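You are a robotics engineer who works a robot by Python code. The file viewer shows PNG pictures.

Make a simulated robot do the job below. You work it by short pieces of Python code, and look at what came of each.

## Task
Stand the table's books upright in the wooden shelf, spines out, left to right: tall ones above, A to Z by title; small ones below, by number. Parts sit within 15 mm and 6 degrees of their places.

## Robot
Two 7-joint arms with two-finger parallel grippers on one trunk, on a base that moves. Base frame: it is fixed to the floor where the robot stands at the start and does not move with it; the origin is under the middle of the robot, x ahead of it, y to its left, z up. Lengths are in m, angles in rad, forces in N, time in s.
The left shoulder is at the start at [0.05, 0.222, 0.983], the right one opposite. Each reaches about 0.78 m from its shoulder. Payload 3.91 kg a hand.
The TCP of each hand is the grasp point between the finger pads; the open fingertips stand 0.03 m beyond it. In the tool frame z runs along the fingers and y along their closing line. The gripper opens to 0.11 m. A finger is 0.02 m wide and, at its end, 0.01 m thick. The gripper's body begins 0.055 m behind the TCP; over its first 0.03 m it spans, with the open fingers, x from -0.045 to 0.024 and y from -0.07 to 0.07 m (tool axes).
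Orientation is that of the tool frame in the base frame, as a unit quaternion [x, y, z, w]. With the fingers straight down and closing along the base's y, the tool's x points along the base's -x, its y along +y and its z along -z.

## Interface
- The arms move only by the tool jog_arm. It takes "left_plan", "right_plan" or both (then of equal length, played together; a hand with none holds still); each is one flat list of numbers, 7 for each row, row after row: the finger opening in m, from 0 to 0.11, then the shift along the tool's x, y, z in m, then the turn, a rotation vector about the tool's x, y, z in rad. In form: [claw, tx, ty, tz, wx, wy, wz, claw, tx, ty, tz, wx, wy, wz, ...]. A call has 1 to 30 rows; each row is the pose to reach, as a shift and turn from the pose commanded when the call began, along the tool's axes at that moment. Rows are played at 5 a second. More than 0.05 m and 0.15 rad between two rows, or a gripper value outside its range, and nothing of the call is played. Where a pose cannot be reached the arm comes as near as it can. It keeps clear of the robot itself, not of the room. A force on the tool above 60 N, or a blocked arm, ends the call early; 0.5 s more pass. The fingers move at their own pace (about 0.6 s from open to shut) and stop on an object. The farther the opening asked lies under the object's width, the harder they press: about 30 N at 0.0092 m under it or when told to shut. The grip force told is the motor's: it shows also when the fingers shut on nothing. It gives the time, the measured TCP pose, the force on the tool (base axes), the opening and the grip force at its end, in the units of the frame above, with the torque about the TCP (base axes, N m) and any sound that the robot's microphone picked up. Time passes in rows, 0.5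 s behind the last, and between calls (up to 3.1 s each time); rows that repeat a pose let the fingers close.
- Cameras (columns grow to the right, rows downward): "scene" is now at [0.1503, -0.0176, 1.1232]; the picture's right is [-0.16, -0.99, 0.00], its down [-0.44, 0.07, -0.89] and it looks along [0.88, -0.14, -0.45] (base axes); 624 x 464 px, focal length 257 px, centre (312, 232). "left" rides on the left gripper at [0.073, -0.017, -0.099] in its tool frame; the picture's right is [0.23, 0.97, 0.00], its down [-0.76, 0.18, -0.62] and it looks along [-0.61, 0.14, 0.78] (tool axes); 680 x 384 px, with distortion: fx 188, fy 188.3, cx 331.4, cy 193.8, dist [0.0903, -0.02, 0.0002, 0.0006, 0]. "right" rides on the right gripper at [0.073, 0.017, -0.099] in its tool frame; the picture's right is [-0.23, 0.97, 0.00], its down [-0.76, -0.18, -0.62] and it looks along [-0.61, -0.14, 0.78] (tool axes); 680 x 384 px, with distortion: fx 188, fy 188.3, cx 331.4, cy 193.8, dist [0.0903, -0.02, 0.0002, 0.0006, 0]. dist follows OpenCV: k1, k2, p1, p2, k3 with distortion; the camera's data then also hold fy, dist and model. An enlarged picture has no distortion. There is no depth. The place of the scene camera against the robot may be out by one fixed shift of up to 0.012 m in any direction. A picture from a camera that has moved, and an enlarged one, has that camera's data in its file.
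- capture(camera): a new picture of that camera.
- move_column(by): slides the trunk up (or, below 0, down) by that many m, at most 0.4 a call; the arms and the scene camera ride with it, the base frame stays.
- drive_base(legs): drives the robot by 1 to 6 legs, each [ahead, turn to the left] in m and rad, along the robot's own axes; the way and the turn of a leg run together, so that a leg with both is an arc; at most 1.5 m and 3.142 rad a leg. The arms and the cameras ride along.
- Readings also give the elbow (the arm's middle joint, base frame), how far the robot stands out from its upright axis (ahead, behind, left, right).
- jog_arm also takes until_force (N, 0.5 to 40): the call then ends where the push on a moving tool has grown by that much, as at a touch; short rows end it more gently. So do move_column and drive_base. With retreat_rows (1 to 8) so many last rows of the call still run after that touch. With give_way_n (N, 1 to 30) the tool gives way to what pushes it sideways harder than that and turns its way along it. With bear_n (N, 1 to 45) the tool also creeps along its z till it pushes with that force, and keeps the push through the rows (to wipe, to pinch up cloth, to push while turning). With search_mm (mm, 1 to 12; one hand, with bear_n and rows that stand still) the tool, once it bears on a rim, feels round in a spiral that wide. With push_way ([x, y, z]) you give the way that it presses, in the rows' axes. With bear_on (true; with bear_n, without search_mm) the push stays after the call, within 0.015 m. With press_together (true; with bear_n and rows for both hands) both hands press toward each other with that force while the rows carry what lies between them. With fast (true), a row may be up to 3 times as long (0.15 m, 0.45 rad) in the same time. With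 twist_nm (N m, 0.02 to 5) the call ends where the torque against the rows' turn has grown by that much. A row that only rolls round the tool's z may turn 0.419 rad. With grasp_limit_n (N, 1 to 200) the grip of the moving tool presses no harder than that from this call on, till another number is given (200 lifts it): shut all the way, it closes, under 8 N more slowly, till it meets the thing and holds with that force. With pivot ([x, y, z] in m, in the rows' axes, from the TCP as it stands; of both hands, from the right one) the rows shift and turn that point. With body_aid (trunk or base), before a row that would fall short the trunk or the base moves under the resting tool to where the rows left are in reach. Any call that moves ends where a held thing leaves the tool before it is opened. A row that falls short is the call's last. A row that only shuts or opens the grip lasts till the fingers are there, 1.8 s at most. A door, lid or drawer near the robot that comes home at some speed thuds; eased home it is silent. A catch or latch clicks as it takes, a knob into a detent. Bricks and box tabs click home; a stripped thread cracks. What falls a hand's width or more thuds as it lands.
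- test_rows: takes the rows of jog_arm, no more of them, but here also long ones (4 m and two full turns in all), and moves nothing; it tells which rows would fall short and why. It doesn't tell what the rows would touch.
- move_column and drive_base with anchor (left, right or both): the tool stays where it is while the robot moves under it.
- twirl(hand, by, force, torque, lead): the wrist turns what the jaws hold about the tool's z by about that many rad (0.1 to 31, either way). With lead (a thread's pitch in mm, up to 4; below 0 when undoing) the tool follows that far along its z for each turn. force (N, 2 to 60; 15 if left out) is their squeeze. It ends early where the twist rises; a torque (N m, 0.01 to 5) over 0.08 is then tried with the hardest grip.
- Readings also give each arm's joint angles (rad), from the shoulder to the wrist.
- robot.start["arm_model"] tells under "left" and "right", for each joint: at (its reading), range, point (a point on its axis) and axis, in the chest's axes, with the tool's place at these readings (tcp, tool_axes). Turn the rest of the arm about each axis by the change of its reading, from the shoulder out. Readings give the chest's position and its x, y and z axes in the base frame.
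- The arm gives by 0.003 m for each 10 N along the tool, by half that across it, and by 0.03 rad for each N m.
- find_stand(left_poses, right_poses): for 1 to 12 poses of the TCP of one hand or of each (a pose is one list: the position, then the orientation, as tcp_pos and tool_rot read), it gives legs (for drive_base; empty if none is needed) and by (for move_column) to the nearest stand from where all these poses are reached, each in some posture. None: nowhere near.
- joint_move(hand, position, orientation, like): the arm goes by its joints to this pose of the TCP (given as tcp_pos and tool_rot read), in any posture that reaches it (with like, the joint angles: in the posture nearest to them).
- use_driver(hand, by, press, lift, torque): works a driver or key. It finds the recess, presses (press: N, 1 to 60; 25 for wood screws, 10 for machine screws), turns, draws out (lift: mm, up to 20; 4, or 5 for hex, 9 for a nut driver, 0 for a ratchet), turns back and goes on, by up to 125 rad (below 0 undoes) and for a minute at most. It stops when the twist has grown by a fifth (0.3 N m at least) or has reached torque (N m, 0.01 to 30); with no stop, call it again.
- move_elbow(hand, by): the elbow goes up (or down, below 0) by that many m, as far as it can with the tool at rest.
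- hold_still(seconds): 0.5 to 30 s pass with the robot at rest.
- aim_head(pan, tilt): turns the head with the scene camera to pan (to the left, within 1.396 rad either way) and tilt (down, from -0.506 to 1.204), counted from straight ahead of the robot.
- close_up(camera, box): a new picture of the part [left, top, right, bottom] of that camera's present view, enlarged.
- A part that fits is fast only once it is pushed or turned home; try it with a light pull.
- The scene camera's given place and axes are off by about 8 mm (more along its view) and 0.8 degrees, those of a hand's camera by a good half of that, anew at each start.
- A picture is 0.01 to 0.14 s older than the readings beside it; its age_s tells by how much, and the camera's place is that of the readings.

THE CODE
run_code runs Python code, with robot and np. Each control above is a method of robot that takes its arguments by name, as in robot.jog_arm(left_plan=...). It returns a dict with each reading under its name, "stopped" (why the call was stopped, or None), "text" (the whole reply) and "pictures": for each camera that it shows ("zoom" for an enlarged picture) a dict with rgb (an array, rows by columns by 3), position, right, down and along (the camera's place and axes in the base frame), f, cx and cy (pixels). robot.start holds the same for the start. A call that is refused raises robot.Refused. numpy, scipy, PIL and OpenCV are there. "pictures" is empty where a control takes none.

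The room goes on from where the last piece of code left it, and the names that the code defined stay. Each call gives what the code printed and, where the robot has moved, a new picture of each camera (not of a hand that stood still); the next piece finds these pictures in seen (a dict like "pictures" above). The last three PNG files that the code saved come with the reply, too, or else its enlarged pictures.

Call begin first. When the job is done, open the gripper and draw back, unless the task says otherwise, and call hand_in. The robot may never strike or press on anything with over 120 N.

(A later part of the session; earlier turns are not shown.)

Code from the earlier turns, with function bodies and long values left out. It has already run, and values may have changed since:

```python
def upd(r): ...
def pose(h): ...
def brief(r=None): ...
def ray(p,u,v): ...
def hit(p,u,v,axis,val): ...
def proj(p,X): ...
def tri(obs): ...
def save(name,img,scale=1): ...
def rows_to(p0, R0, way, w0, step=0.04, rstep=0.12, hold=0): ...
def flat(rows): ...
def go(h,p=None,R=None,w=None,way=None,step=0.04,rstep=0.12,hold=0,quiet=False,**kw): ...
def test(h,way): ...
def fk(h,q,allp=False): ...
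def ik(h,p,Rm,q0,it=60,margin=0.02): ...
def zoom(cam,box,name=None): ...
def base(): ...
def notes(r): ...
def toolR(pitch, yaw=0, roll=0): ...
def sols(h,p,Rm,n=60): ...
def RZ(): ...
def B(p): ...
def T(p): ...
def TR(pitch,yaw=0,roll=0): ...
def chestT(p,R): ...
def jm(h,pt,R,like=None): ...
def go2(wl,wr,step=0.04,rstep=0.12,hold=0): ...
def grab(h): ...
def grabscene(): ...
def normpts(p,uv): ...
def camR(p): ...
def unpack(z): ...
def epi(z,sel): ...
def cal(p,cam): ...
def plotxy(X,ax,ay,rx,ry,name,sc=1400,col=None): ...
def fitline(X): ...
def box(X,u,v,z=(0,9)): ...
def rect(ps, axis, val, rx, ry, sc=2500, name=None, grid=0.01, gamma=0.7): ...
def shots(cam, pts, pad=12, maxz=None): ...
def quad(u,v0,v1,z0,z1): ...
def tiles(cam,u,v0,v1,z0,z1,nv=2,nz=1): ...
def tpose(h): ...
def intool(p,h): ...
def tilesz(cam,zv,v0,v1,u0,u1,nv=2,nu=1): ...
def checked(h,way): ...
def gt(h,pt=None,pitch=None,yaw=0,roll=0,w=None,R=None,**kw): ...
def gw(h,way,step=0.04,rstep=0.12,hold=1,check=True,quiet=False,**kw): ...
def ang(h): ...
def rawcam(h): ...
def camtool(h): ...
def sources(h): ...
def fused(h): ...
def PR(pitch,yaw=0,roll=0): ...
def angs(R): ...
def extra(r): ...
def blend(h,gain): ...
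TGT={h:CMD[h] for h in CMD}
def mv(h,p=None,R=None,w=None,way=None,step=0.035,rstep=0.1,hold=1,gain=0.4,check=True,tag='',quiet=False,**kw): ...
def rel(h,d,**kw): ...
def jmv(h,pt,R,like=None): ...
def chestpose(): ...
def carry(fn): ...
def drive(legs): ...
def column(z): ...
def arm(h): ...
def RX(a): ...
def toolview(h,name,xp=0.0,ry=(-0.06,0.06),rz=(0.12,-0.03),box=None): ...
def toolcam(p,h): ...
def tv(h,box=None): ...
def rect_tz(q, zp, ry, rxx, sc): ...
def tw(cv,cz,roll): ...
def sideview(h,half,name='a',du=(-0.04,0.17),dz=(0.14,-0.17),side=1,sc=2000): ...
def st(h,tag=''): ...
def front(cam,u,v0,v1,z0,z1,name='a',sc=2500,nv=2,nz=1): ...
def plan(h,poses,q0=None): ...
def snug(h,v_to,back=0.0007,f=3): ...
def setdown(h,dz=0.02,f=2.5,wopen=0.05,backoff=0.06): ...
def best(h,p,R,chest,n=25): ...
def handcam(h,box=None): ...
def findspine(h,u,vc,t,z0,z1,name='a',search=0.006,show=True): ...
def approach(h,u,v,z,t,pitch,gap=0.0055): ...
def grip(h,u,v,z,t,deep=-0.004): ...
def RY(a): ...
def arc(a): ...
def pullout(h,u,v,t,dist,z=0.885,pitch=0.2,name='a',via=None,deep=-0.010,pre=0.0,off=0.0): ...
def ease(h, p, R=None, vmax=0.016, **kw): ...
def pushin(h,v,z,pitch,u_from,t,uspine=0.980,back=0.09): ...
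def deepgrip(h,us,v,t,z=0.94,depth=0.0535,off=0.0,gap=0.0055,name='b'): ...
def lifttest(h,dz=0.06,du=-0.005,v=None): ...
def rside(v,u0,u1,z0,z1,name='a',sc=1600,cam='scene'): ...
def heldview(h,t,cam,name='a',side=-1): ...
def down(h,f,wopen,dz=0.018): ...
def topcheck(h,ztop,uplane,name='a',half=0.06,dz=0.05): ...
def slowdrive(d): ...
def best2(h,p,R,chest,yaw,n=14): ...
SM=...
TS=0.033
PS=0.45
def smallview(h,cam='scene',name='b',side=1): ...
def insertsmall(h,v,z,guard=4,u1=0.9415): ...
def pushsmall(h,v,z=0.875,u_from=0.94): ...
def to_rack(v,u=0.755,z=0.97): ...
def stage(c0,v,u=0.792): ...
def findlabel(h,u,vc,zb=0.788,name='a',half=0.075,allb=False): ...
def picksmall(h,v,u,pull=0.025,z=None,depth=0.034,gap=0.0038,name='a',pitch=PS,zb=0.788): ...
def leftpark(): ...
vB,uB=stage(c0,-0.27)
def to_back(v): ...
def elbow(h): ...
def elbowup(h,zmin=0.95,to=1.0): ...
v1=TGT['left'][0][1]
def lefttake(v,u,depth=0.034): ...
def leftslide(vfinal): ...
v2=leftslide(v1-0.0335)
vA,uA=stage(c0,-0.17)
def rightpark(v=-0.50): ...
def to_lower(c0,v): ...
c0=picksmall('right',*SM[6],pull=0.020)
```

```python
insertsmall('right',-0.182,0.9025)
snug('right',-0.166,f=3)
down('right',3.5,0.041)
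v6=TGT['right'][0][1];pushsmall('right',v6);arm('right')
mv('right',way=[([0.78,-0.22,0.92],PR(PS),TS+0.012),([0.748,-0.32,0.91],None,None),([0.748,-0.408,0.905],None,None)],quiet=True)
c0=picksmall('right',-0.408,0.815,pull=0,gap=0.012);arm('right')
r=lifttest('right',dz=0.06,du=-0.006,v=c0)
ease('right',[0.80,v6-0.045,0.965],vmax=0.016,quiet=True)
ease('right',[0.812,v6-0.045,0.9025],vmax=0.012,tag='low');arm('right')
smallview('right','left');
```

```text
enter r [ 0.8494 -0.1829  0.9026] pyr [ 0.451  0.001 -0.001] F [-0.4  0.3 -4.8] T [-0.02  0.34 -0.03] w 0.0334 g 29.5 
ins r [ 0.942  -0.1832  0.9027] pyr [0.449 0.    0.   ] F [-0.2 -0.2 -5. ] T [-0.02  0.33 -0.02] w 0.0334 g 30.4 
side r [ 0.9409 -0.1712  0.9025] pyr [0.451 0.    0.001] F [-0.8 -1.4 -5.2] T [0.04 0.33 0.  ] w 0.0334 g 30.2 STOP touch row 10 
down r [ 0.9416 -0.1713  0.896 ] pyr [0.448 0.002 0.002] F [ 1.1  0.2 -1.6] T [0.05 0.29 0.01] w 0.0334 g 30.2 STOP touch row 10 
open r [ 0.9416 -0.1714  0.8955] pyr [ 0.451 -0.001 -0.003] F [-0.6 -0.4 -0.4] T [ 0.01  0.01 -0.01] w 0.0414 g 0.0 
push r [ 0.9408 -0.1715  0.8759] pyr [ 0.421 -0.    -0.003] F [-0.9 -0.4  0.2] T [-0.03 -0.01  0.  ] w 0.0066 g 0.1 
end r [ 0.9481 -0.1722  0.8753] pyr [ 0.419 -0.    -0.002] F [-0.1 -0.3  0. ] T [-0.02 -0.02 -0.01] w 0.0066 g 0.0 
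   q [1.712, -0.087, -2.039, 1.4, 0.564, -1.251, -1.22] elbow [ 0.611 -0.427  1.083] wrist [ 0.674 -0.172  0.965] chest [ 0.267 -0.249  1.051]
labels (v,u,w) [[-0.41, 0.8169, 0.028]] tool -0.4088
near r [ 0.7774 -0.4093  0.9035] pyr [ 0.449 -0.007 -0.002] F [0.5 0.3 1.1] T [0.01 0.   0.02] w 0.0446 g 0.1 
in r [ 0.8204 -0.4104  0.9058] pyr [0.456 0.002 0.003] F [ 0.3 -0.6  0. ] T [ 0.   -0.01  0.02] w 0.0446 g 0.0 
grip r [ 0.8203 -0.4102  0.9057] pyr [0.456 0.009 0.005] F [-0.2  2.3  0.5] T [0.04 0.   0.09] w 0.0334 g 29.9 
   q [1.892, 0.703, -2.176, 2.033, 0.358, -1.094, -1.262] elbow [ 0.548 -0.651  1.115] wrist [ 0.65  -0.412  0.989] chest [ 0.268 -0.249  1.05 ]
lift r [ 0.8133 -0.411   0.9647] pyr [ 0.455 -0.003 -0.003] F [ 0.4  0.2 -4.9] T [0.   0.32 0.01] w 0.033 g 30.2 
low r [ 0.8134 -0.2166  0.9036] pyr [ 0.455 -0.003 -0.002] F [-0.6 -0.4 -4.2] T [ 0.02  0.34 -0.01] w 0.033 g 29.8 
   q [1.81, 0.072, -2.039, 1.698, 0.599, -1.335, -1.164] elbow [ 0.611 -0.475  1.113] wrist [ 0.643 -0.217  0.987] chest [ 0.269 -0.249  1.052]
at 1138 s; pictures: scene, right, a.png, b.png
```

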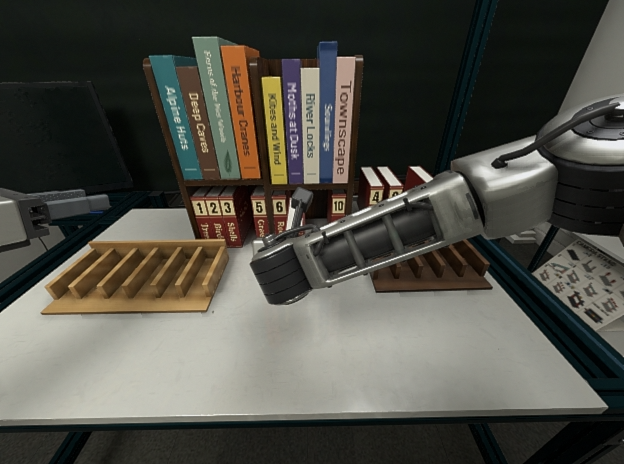

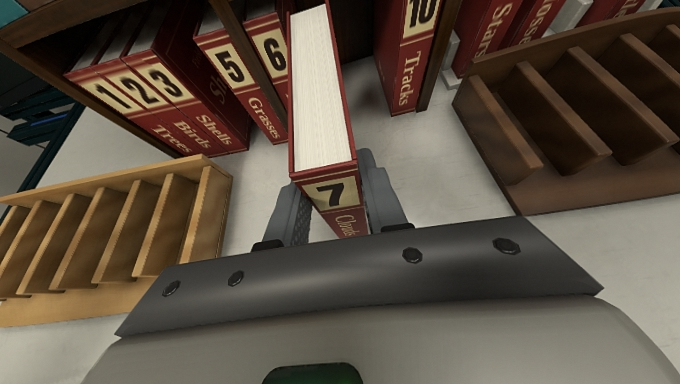

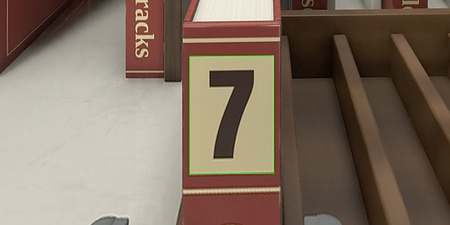

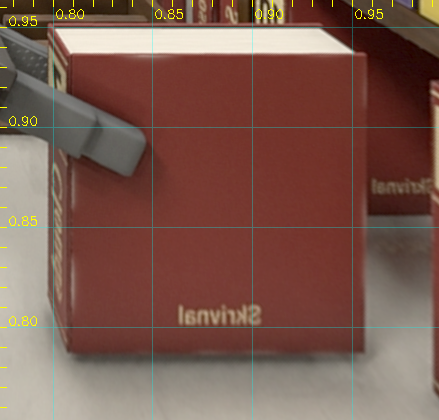

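```python
def rightplace(vprev):
    insertsmall('right',vprev-0.0435,0.9025)
    snug('right',vprev-0.028,f=3.5)
    down('right',3.5,0.041)
    v=TGT['right'][0][1];pushsmall('right',v);return v
v7=rightplace(v6)
to_back(SM[8][0])
c0=picksmall('right',-0.554,1.0125,pull=0,gap=0.012);arm('right')
r=lifttest('right',dz=0.08,du=-0.004,v=c0)
ease('right',[0.95,c0,1.072],vmax=0.014,quiet=True)
to_lower(c0,v7-0.0435)
smallview('right','left');
```

```text
enter r [ 0.8496 -0.2142  0.9037] pyr [0.453 0.006 0.005] F [ 0.1 -0.3 -4.9] T [-0.    0.34 -0.04] w 0.033 g 30.2 
ins r [ 0.9417 -0.2139  0.9036] pyr [0.445 0.006 0.005] F [ 0.   0.  -5.1] T [0.   0.36 0.01] w 0.033 g 29.7 
side r [ 0.9401 -0.2044  0.9026] pyr [0.444 0.    0.001] F [ 0.6 -1.7 -4.8] T [-0.06  0.3  -0.05] w 0.033 g 30.0 STOP touch row 11 
down r [ 0.9435 -0.2049  0.8976] pyr [ 0.45  -0.002 -0.   ] F [-0.9  0.3 -2.6] T [-0.    0.1  -0.02] w 0.033 g 30.0 STOP touch row 9 
open r [ 0.9434 -0.2048  0.8977] pyr [ 0.45  -0.001  0.001] F [-0.4 -0.1  0.3] T [-0.06 -0.02  0.03] w 0.0413 g 0.0 
push r [ 0.9392 -0.2052  0.8736] pyr [ 0.421 -0.     0.001] F [-1.9 -1.6  2. ] T [-0.02 -0.04  0.01] w 0.0069 g 0.0 
end r [ 0.948  -0.2051  0.8743] pyr [ 0.421 -0.001  0.001] F [-1.2  0.1  0.3] T [-0.03 -0.01 -0.02] w 0.0069 g 0.0 
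labels (v,u,w) [[-0.5537, 1.0129, 0.0288]] tool -0.5537
near r [ 0.9752 -0.5537  0.9039] pyr [ 0.448 -0.005 -0.002] F [ 0.1  0.8 -0.3] T [-0.02  0.   -0.02] w 0.0451 g 0.1 
in r [ 1.0162 -0.5542  0.904 ] pyr [0.448 0.007 0.007] F [-0.7 -0.5 -0.9] T [0.   0.03 0.02] w 0.0451 g 0.1 
grip r [ 1.0163 -0.5539  0.9039] pyr [0.449 0.007 0.005] F [ 0.1  0.3 -0.1] T [-0.08 -0.01 -0.03] w 0.0333 g 29.4 
   q [1.737, 0.559, -2.203, 0.967, 0.874, -0.274, -1.885] elbow [ 0.577 -0.615  1.077] wrist [ 0.845 -0.555  0.987] chest [ 0.267 -0.249  1.045]
lift r [ 1.0127 -0.5548  0.9851] pyr [0.451 0.005 0.006] F [ 0.1  0.1 -4.4] T [0.01 0.33 0.02] w 0.0333 g 30.2 
low r [ 0.8131 -0.2488  0.9026] pyr [ 0.452 -0.001 -0.004] F [ 0.2  0.3 -4.5] T [-0.    0.3  -0.02] w 0.0333 g 30.2 
   q [1.892, 0.14, -2.124, 1.789, 0.602, -1.281, -1.101] elbow [ 0.605 -0.495  1.131] wrist [ 0.643 -0.248  0.986] chest [ 0.269 -0.249  1.047]
at 1192 s; pictures: scene, right, a.png, b.png
```

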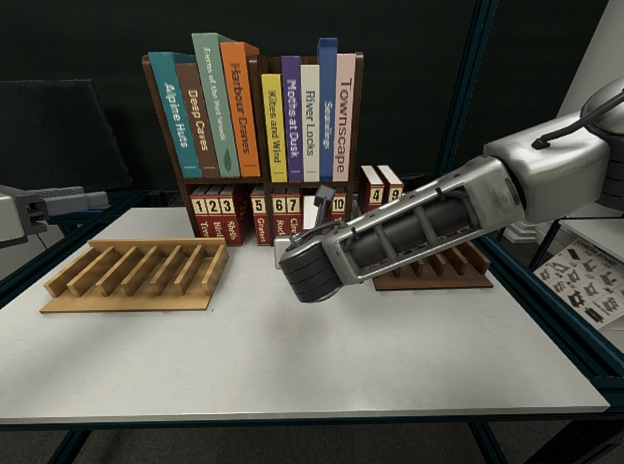

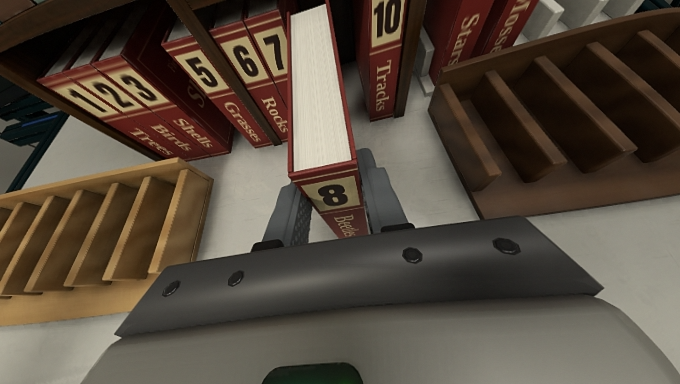

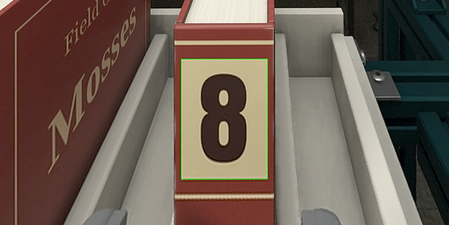

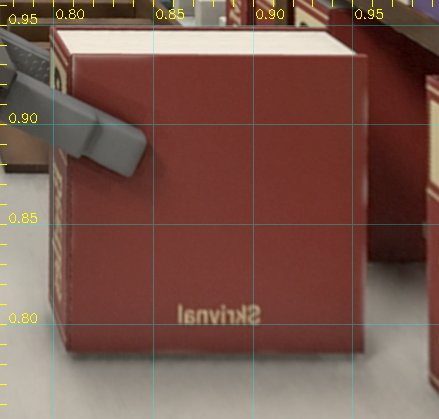

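```python
v8=rightplace(v7)
to_back(SM[9][0])
front('scene',0.980,-0.12,-0.36,0.76,0.97,sc=3000,nv=2,name='b');
c0=picksmall('right',*SM[9],pull=0.020);arm('right')
r=lifttest('right',dz=0.08,du=0.0,v=c0)
ease('right',[0.95,c0,1.072],vmax=0.014,quiet=True)
to_lower(c0,-0.276)
```

```text
enter r [ 0.8506 -0.2488  0.9023] pyr [ 0.451 -0.001  0.002] F [-0.6 -0.4 -5.1] T [0.02 0.29 0.01] w 0.0333 g 30.4 
ins r [ 0.9405 -0.25    0.9035] pyr [0.452 0.001 0.003] F [ 0.4 -0.2 -4.6] T [-0.02  0.33 -0.01] w 0.0333 g 29.8 
side r [ 0.9411 -0.2384  0.9007] pyr [ 0.449 -0.006  0.002] F [ 0.   0.  -4.9] T [-0.02  0.31 -0.15] w 0.0333 g 30.1 STOP touch row 11 
down r [ 0.9414 -0.239   0.8965] pyr [0.446 0.008 0.002] F [ 0.   1.3 -1.3] T [-0.04  0.31 -0.02] w 0.0333 g 30.0 STOP touch row 11 
open r [ 0.9415 -0.2393  0.8967] pyr [0.445 0.008 0.002] F [-0.4  0.8  0.4] T [-0.02 -0.01  0.01] w 0.0412 g 0.0 
push r [ 0.9407 -0.2381  0.8754] pyr [ 0.419 -0.002  0.   ] F [-1.   1.1  0.8] T [-0.03  0.03 -0.01] w 0.0066 g 0.1 
end r [ 0.9473 -0.239   0.8753] pyr [ 0.418 -0.003  0.001] F [ 0.4 -0.9  0.3] T [-0.02 -0.01 -0.01] w 0.0066 g 0.1 
labels (v,u,w) [[-0.4585, 1.0116, 0.0288], [-0.4103, 1.0113, 0.029]] tool -0.4577
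near r [ 0.9734 -0.4579  0.9046] pyr [0.451 0.002 0.005] F [ 0.3 -0.6 -0.2] T [-0.04  0.04  0.02] w 0.0369 g 0.1 
in r [ 0.9928 -0.4573  0.904 ] pyr [0.452 0.003 0.005] F [-1.2  0.7  0.2] T [ 0.05 -0.05 -0.01] w 0.0369 g 0.1 STOP touch row 7 
grip r [ 0.9928 -0.4574  0.9041] pyr [0.452 0.003 0.005] F [ 0.7 -1.5  0. ] T [0.01 0.01 0.02] w 0.033 g 30.2 
pulled r [ 0.9723 -0.4582  0.9036] pyr [0.453 0.002 0.005] F [ 1.6 -0.4  0. ] T [-0.02  0.07  0.04] w 0.033 g 30.2 
in r [ 0.9932 -0.4579  0.9048] pyr [0.453 0.001 0.004] F [0.6 0.2 0.4] T [-0.05  0.05  0.02] w 0.0372 g 0.2 
grip r [ 0.9932 -0.4575  0.9048] pyr [0.453 0.002 0.003] F [-0.2 -0.6  0.1] T [-0.01  0.01 -0.03] w 0.0333 g 30.1 
   q [1.754, 0.48, -2.145, 1.183, 0.618, -0.541, -1.587] elbow [ 0.587 -0.592  1.088] wrist [ 0.822 -0.458  0.988] chest [ 0.267 -0.248  1.049]
lift r [ 0.994  -0.4606  0.9849] pyr [0.451 0.003 0.005] F [-0.6  0.5 -5.2] T [0.01 0.35 0.  ] w 0.0333 g 29.8 
low r [ 0.813  -0.2757  0.9033] pyr [0.449 0.003 0.006] F [-0.3 -1.1 -5. ] T [0.03 0.34 0.03] w 0.0333 g 30.3 
   q [1.922, 0.215, -2.168, 1.861, 0.565, -1.255, -1.066] elbow [ 0.599 -0.518  1.14 ] wrist [ 0.642 -0.277  0.987] chest [ 0.268 -0.249  1.049]
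at 1250 s; pictures: scene, right, b.png, a.png
```

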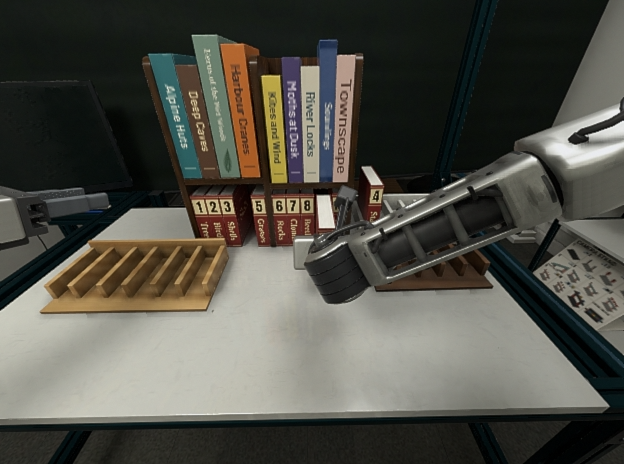

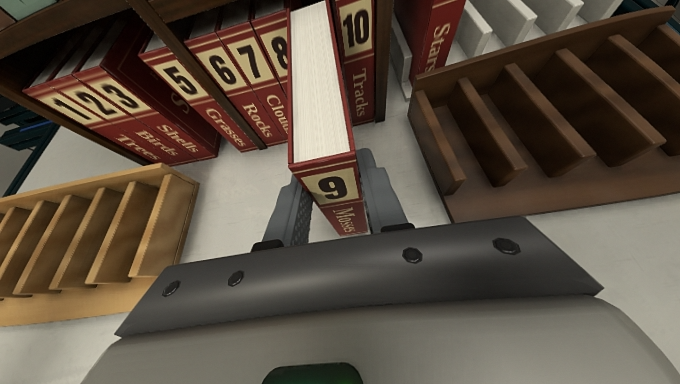

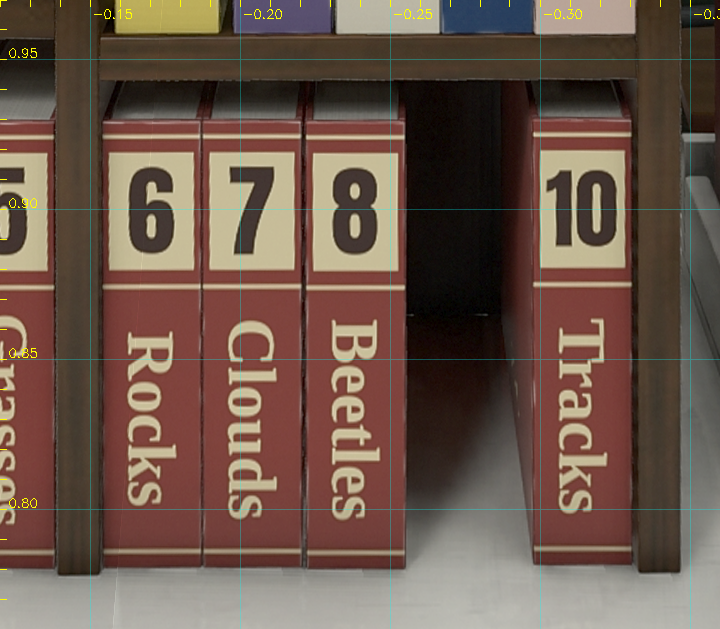

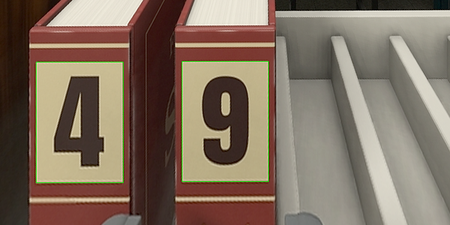

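```python
insertsmall('right',-0.2763,0.9025)
down('right',3.5,0.041)
pushsmall('right',-0.2763)
to_back(SM[4][0])
c0=picksmall('right',*SM[4],pull=0.018,gap=0.008);arm('right')
r=lifttest('right',dz=0.08,du=0.0,v=c0-0.002)
ease('right',[0.95,c0-0.004,1.04],vmax=0.014,quiet=True)
vA,uA=stage(c0-0.004,-0.17);print(vA,uA)
rightpark()
```

```text
enter r [ 0.8496 -0.2765  0.9029] pyr [0.453 0.003 0.005] F [ 0.4 -0.4 -4.7] T [ 0.02  0.35 -0.02] w 0.0333 g 30.3 
ins r [ 0.9424 -0.2777  0.9029] pyr [0.45  0.005 0.005] F [-0.3  0.1 -4.7] T [-0.03  0.37 -0.04] w 0.0333 g 30.3 
down r [ 0.9415 -0.2763  0.8965] pyr [0.447 0.003 0.003] F [ 0.3 -0.3 -1.9] T [-0.03  0.34 -0.01] w 0.0333 g 29.8 STOP touch row 10 
open r [ 0.9419 -0.2764  0.8961] pyr [0.456 0.003 0.004] F [ 0.  -0.4 -0.1] T [0.02 0.02 0.04] w 0.0414 g 0.0 
push r [ 0.9392 -0.2781  0.8732] pyr [0.426 0.002 0.002] F [-0.9  0.5 -0.3] T [0.   0.02 0.  ] w 0.0066 g 0.3 
end r [ 0.949  -0.2781  0.8741] pyr [0.424 0.002 0.003] F [-0.9 -0.6  0.5] T [-0.01 -0.01  0.03] w 0.0066 g 0.1 
labels (v,u,w) [[-0.4117, 1.0113, 0.0284]] tool -0.4098
near r [ 0.9726 -0.4126  0.9043] pyr [0.445 0.003 0.005] F [0.1 0.  0.4] T [ 0.01 -0.01 -0.02] w 0.0406 g 0.0 
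in r [ 0.996  -0.4115  0.9064] pyr [ 0.452 -0.001  0.   ] F [-0.3  0.2 -0.1] T [-0.02 -0.02  0.03] w 0.0406 g 0.1 
grip r [ 0.9959 -0.4117  0.906 ] pyr [ 0.452 -0.002 -0.001] F [0.8 1.  0.4] T [-0.04 -0.02  0.02] w 0.0334 g 29.9 
pulled r [ 0.9774 -0.4125  0.9061] pyr [ 0.453 -0.003 -0.002] F [-0.3  0.5  0.3] T [-0.07  0.01 -0.03] w 0.0334 g 30.1 
in r [ 0.9949 -0.4113  0.9062] pyr [ 0.453 -0.002 -0.001] F [-0.6  0.8 -0.5] T [-0.01  0.03  0.01] w 0.0409 g 0.0 
grip r [ 0.9957 -0.4117  0.9065] pyr [ 0.453 -0.001  0.001] F [-0.1  0.6  0. ] T [ 0.04 -0.01  0.01] w 0.0332 g 30.3 
   q [1.758, 0.365, -2.159, 1.148, 0.644, -0.602, -1.541] elbow [ 0.599 -0.562  1.091] wrist [ 0.825 -0.412  0.99 ] chest [ 0.267 -0.25   1.049]
lift r [ 0.9958 -0.413   0.9862] pyr [ 0.451 -0.001  0.001] F [-0.3 -0.4 -3.8] T [-0.05  0.29 -0.03] w 0.0332 g 29.8 
 r [ 0.7927 -0.171   0.9077] pyr [ 0.451 -0.002 -0.   ] F [-0.2 -0.1 -5.1] T [-0.02  0.33 -0.03] w 0.0332 g 29.9 
down r [ 0.7917 -0.1705  0.8979] pyr [ 0.449 -0.002 -0.001] F [ 0.5 -1.  -1.8] T [-0.01  0.28 -0.01] w 0.0332 g 30.0 STOP touch row 12 
open r [ 0.792  -0.1709  0.8971] pyr [ 0.448 -0.001 -0.   ] F [-0.4 -0.  -0.7] T [-0.01 -0.    0.  ] w 0.0461 g 0.1 
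-0.17094641733870025 0.7894029953265309
at 1315 s; pictures: scene, right, a.png
```

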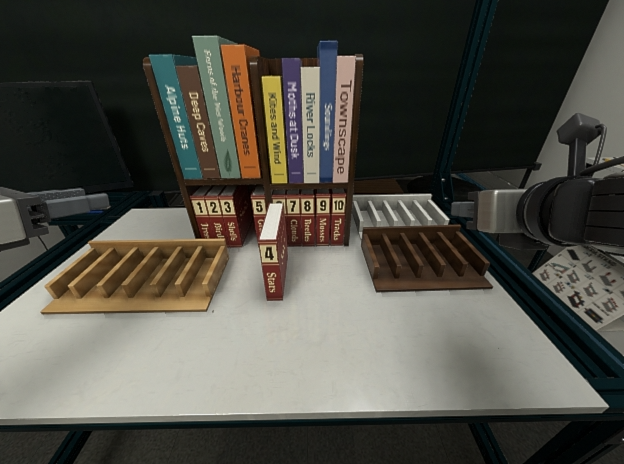

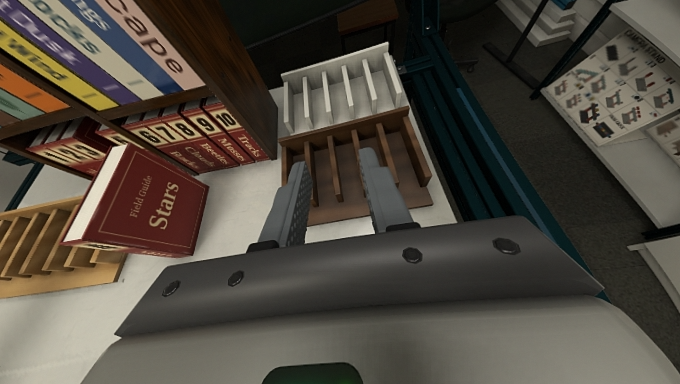

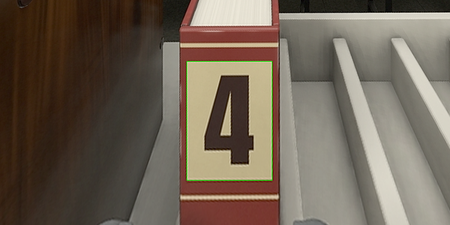

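```python
mv('left',way=[([0.80,0.0,1.02],PR(PS),TS+0.012),([0.78,-0.17,1.0],None,None)],quiet=True);arm('left')
elbowup('left',0.98,1.03)
mv('left',way=[([0.735,vA,0.98],None,None),([0.725,vA,0.92],None,None)],quiet=True);elbowup('left',0.95,1.0)
c0=picksmall('left',vA,uA,pull=0,gap=0.012,zb=0.780);arm('left')
lifttest('left',dz=0.0075,du=0)
ease('left',[0.81,-0.0838,0.9055],vmax=0.012,quiet=True)
insertsmall('left',-0.0838,0.9055)
down('left',3.5,0.041)
pushsmall('left',-0.0838,z=0.88)
leftpark()
front('scene',0.980,0.07,-0.36,0.76,1.24,sc=2200,nv=2,nz=2,name='b');
```

```text
q [1.063, 0.361, -0.915, 2.087, 0.176, -1.761, -2.155] elbow [0.571 0.064 0.922] wrist [ 0.611 -0.173  1.082] chest [ 0.268 -0.249  1.05 ]
elbow 0.922 -> [0.581 0.11  1.03 ]
 l [ 0.7815 -0.172   1.0007] pyr [ 0.452  0.001 -0.001] F [-0.3  0.1 -0.2] T [ 0.01 -0.09 -0.03] w 0.0446 g 0.1 
labels (v,u,w) [[-0.1711, 0.79, 0.0282]] tool -0.1701
near l [ 0.7517 -0.1715  0.897 ] pyr [0.454 0.001 0.   ] F [ 0.4 -0.3 -0.1] T [ 0.01  0.03 -0.02] w 0.0446 g 0.1 
in l [ 0.7924 -0.1711  0.8978] pyr [0.453 0.001 0.   ] F [-0.1 -0.1  0.4] T [0.   0.   0.02] w 0.0446 g 0.0 
grip l [ 0.7927 -0.1708  0.8977] pyr [0.453 0.001 0.   ] F [-0.2  0.5  0.6] T [0.01 0.04 0.  ] w 0.0335 g 29.7 
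   q [1.292, 0.555, -1.527, 2.023, 0.197, -1.475, -1.628] elbow [0.571 0.113 0.983] wrist [ 0.622 -0.171  0.981] chest [ 0.268 -0.249  1.055]
lift l [ 0.7938 -0.1702  0.9039] pyr [0.463 0.002 0.001] F [-0.6 -0.4 -4.7] T [-0.02  0.3   0.03] w 0.0335 g 30.7 
enter l [ 0.8501 -0.0833  0.9074] pyr [0.446 0.001 0.001] F [-0.4  0.2 -4.9] T [-0.02  0.31  0.03] w 0.0335 g 30.1 
ins l [ 0.9416 -0.0842  0.9058] pyr [ 0.45  -0.002 -0.   ] F [ 0.6 -0.5 -4.6] T [0.01 0.34 0.03] w 0.0335 g 30.1 
down l [ 0.9407 -0.0843  0.8972] pyr [ 0.446 -0.     0.001] F [ 1.5 -0.1 -1.5] T [-0.01  0.28 -0.02] w 0.0335 g 30.0 STOP touch row 11 
open l [ 0.9407 -0.0846  0.897 ] pyr [ 0.446 -0.     0.001] F [-0.8  0.4  0.4] T [-0.02  0.03  0.04] w 0.0412 g 0.1 
push l [ 0.9412 -0.0838  0.8804] pyr [ 0.421 -0.004 -0.004] F [0.  0.6 0.2] T [0.02 0.02 0.02] w 0.007 g 0.0 
end l [ 0.9487 -0.083   0.8815] pyr [ 0.422 -0.005 -0.004] F [0.1 0.  0.5] T [ 0.   -0.01  0.  ] w 0.007 g 0.0
at 1359 s; pictures: scene, left, a.png, b.png
```

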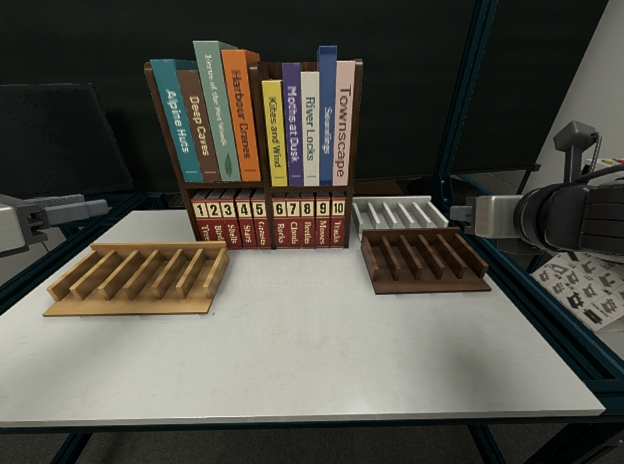

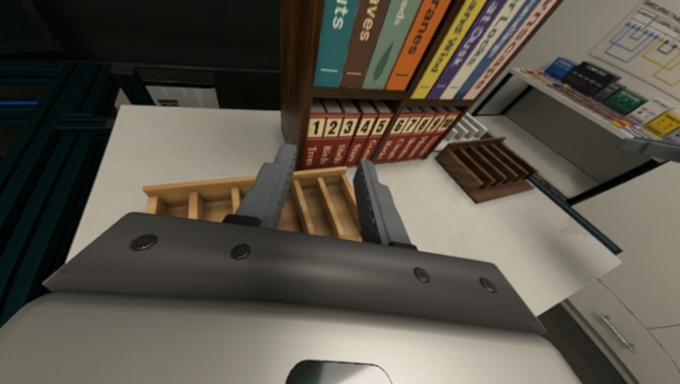

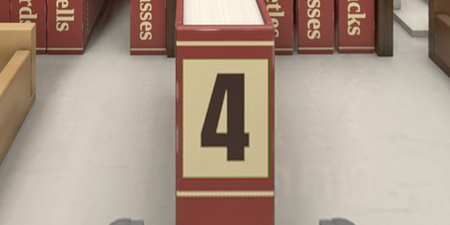

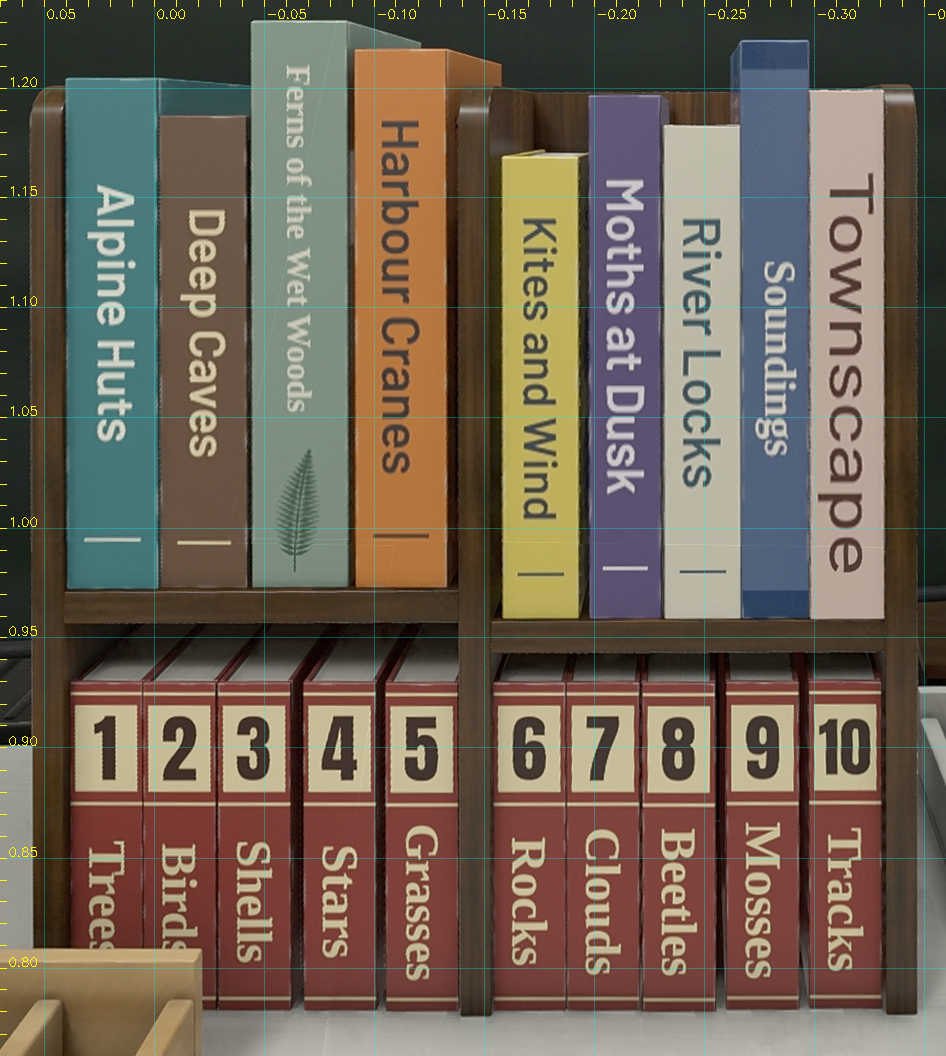

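```python
mv('left',w=0.11,hold=2,quiet=True);mv('right',w=0.11,hold=2,quiet=True)
column(1.23)
upd(robot.aim_head(pan=0.1,tilt=0.6))
rect(tilesz('scene',0.788,0.36,-0.68,0.68,1.2,4,1),2,0.788,(0.36,-0.68),(1.2,0.68),1100,'a');
drive([[-0.25,0]])
upd(robot.hold_still(seconds=3));st('left');st('right')
front('scene',0.980,0.07,-0.36,0.76,1.24,sc=1800,nv=2,nz=2,name='b');
```

```text
chest [ 0.2677 -0.248   1.2264] 0.002
chest [ 0.0097 -0.2495  1.2262] 0.009
 l [0.4995 0.103  1.193 ] pyr [ 0.254 -0.393  0.003] F [ 0.1 -0.2 -0.5] T [-0.01  0.04  0.03] w 0.11 g 0.0 
 r [ 0.5002 -0.4977  1.1723] pyr [0.45  0.006 0.001] F [-1.  -0.5 -0.1] T [ 0.03 -0.01  0.  ] w 0.1096 g 0.1
at 1369 s; pictures: scene, right, left, a.png, b.png
```

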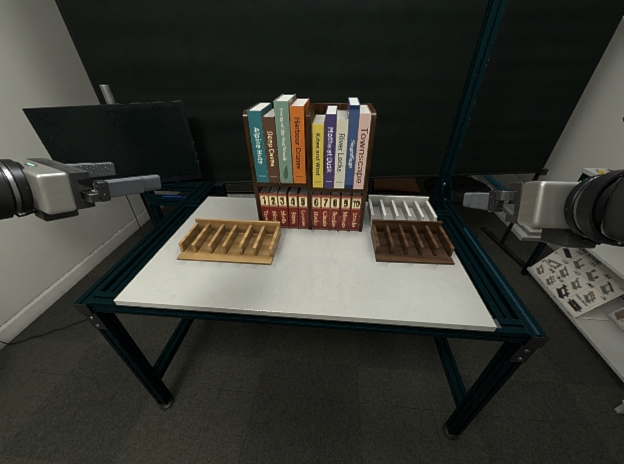

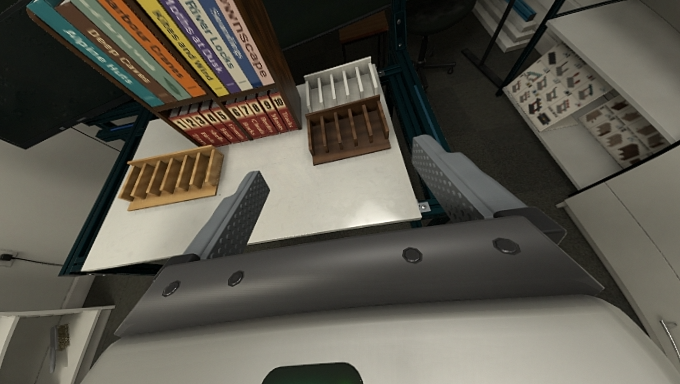

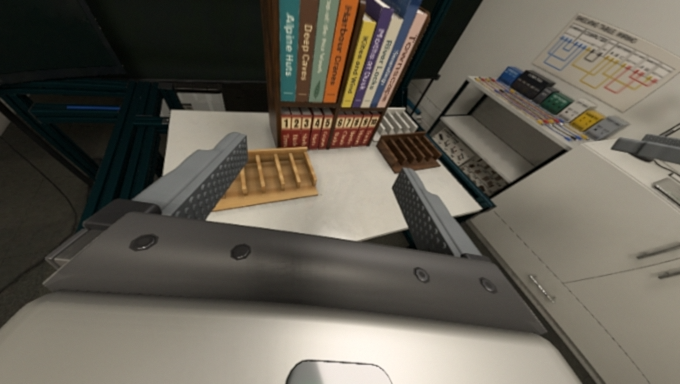

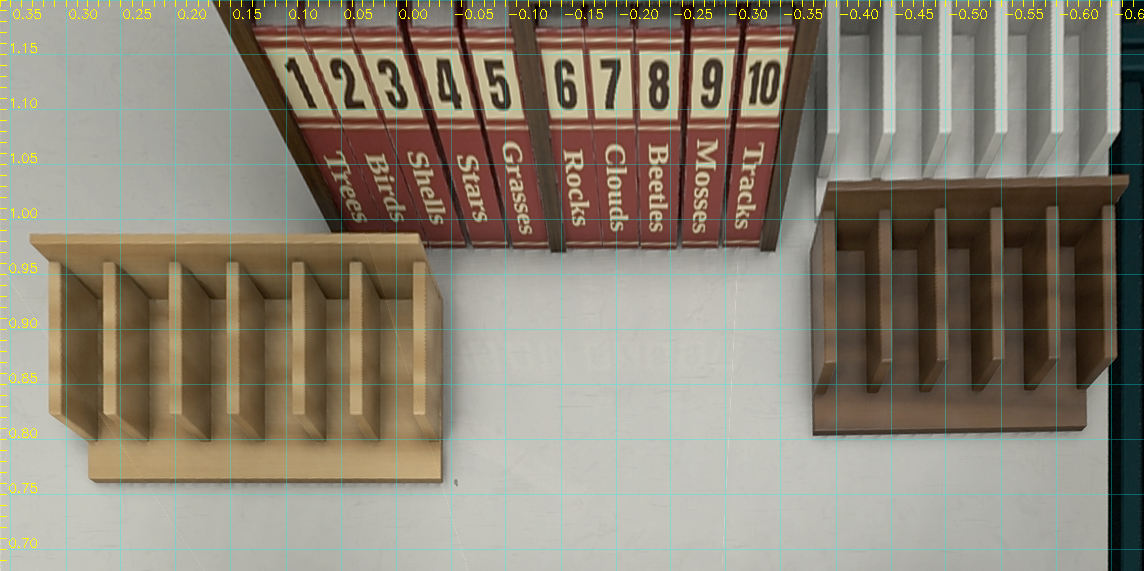

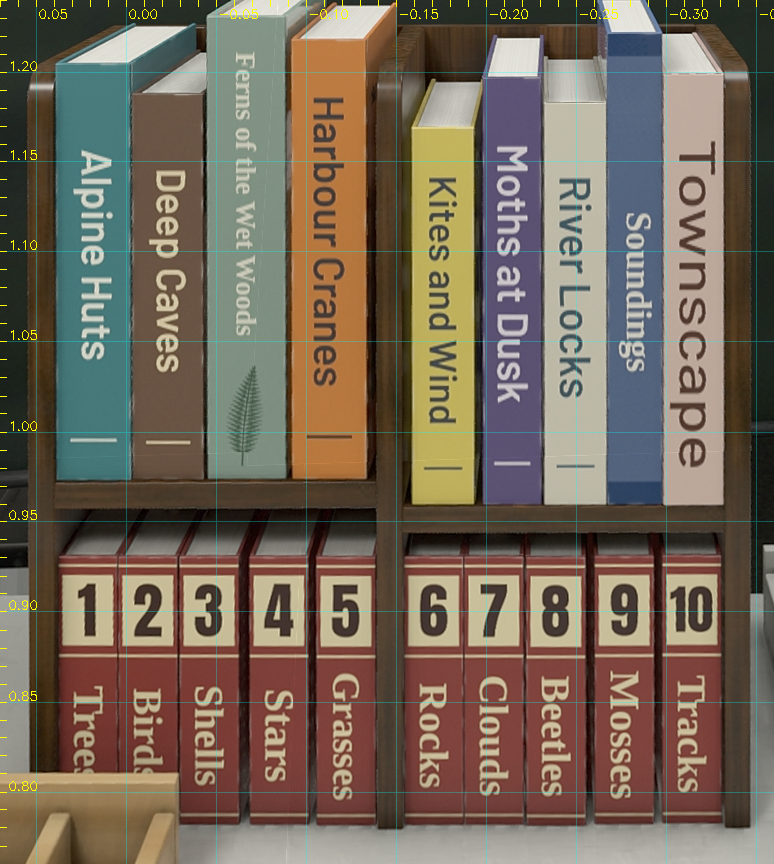

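Request:
hand_in()

```text
Handed in.
```

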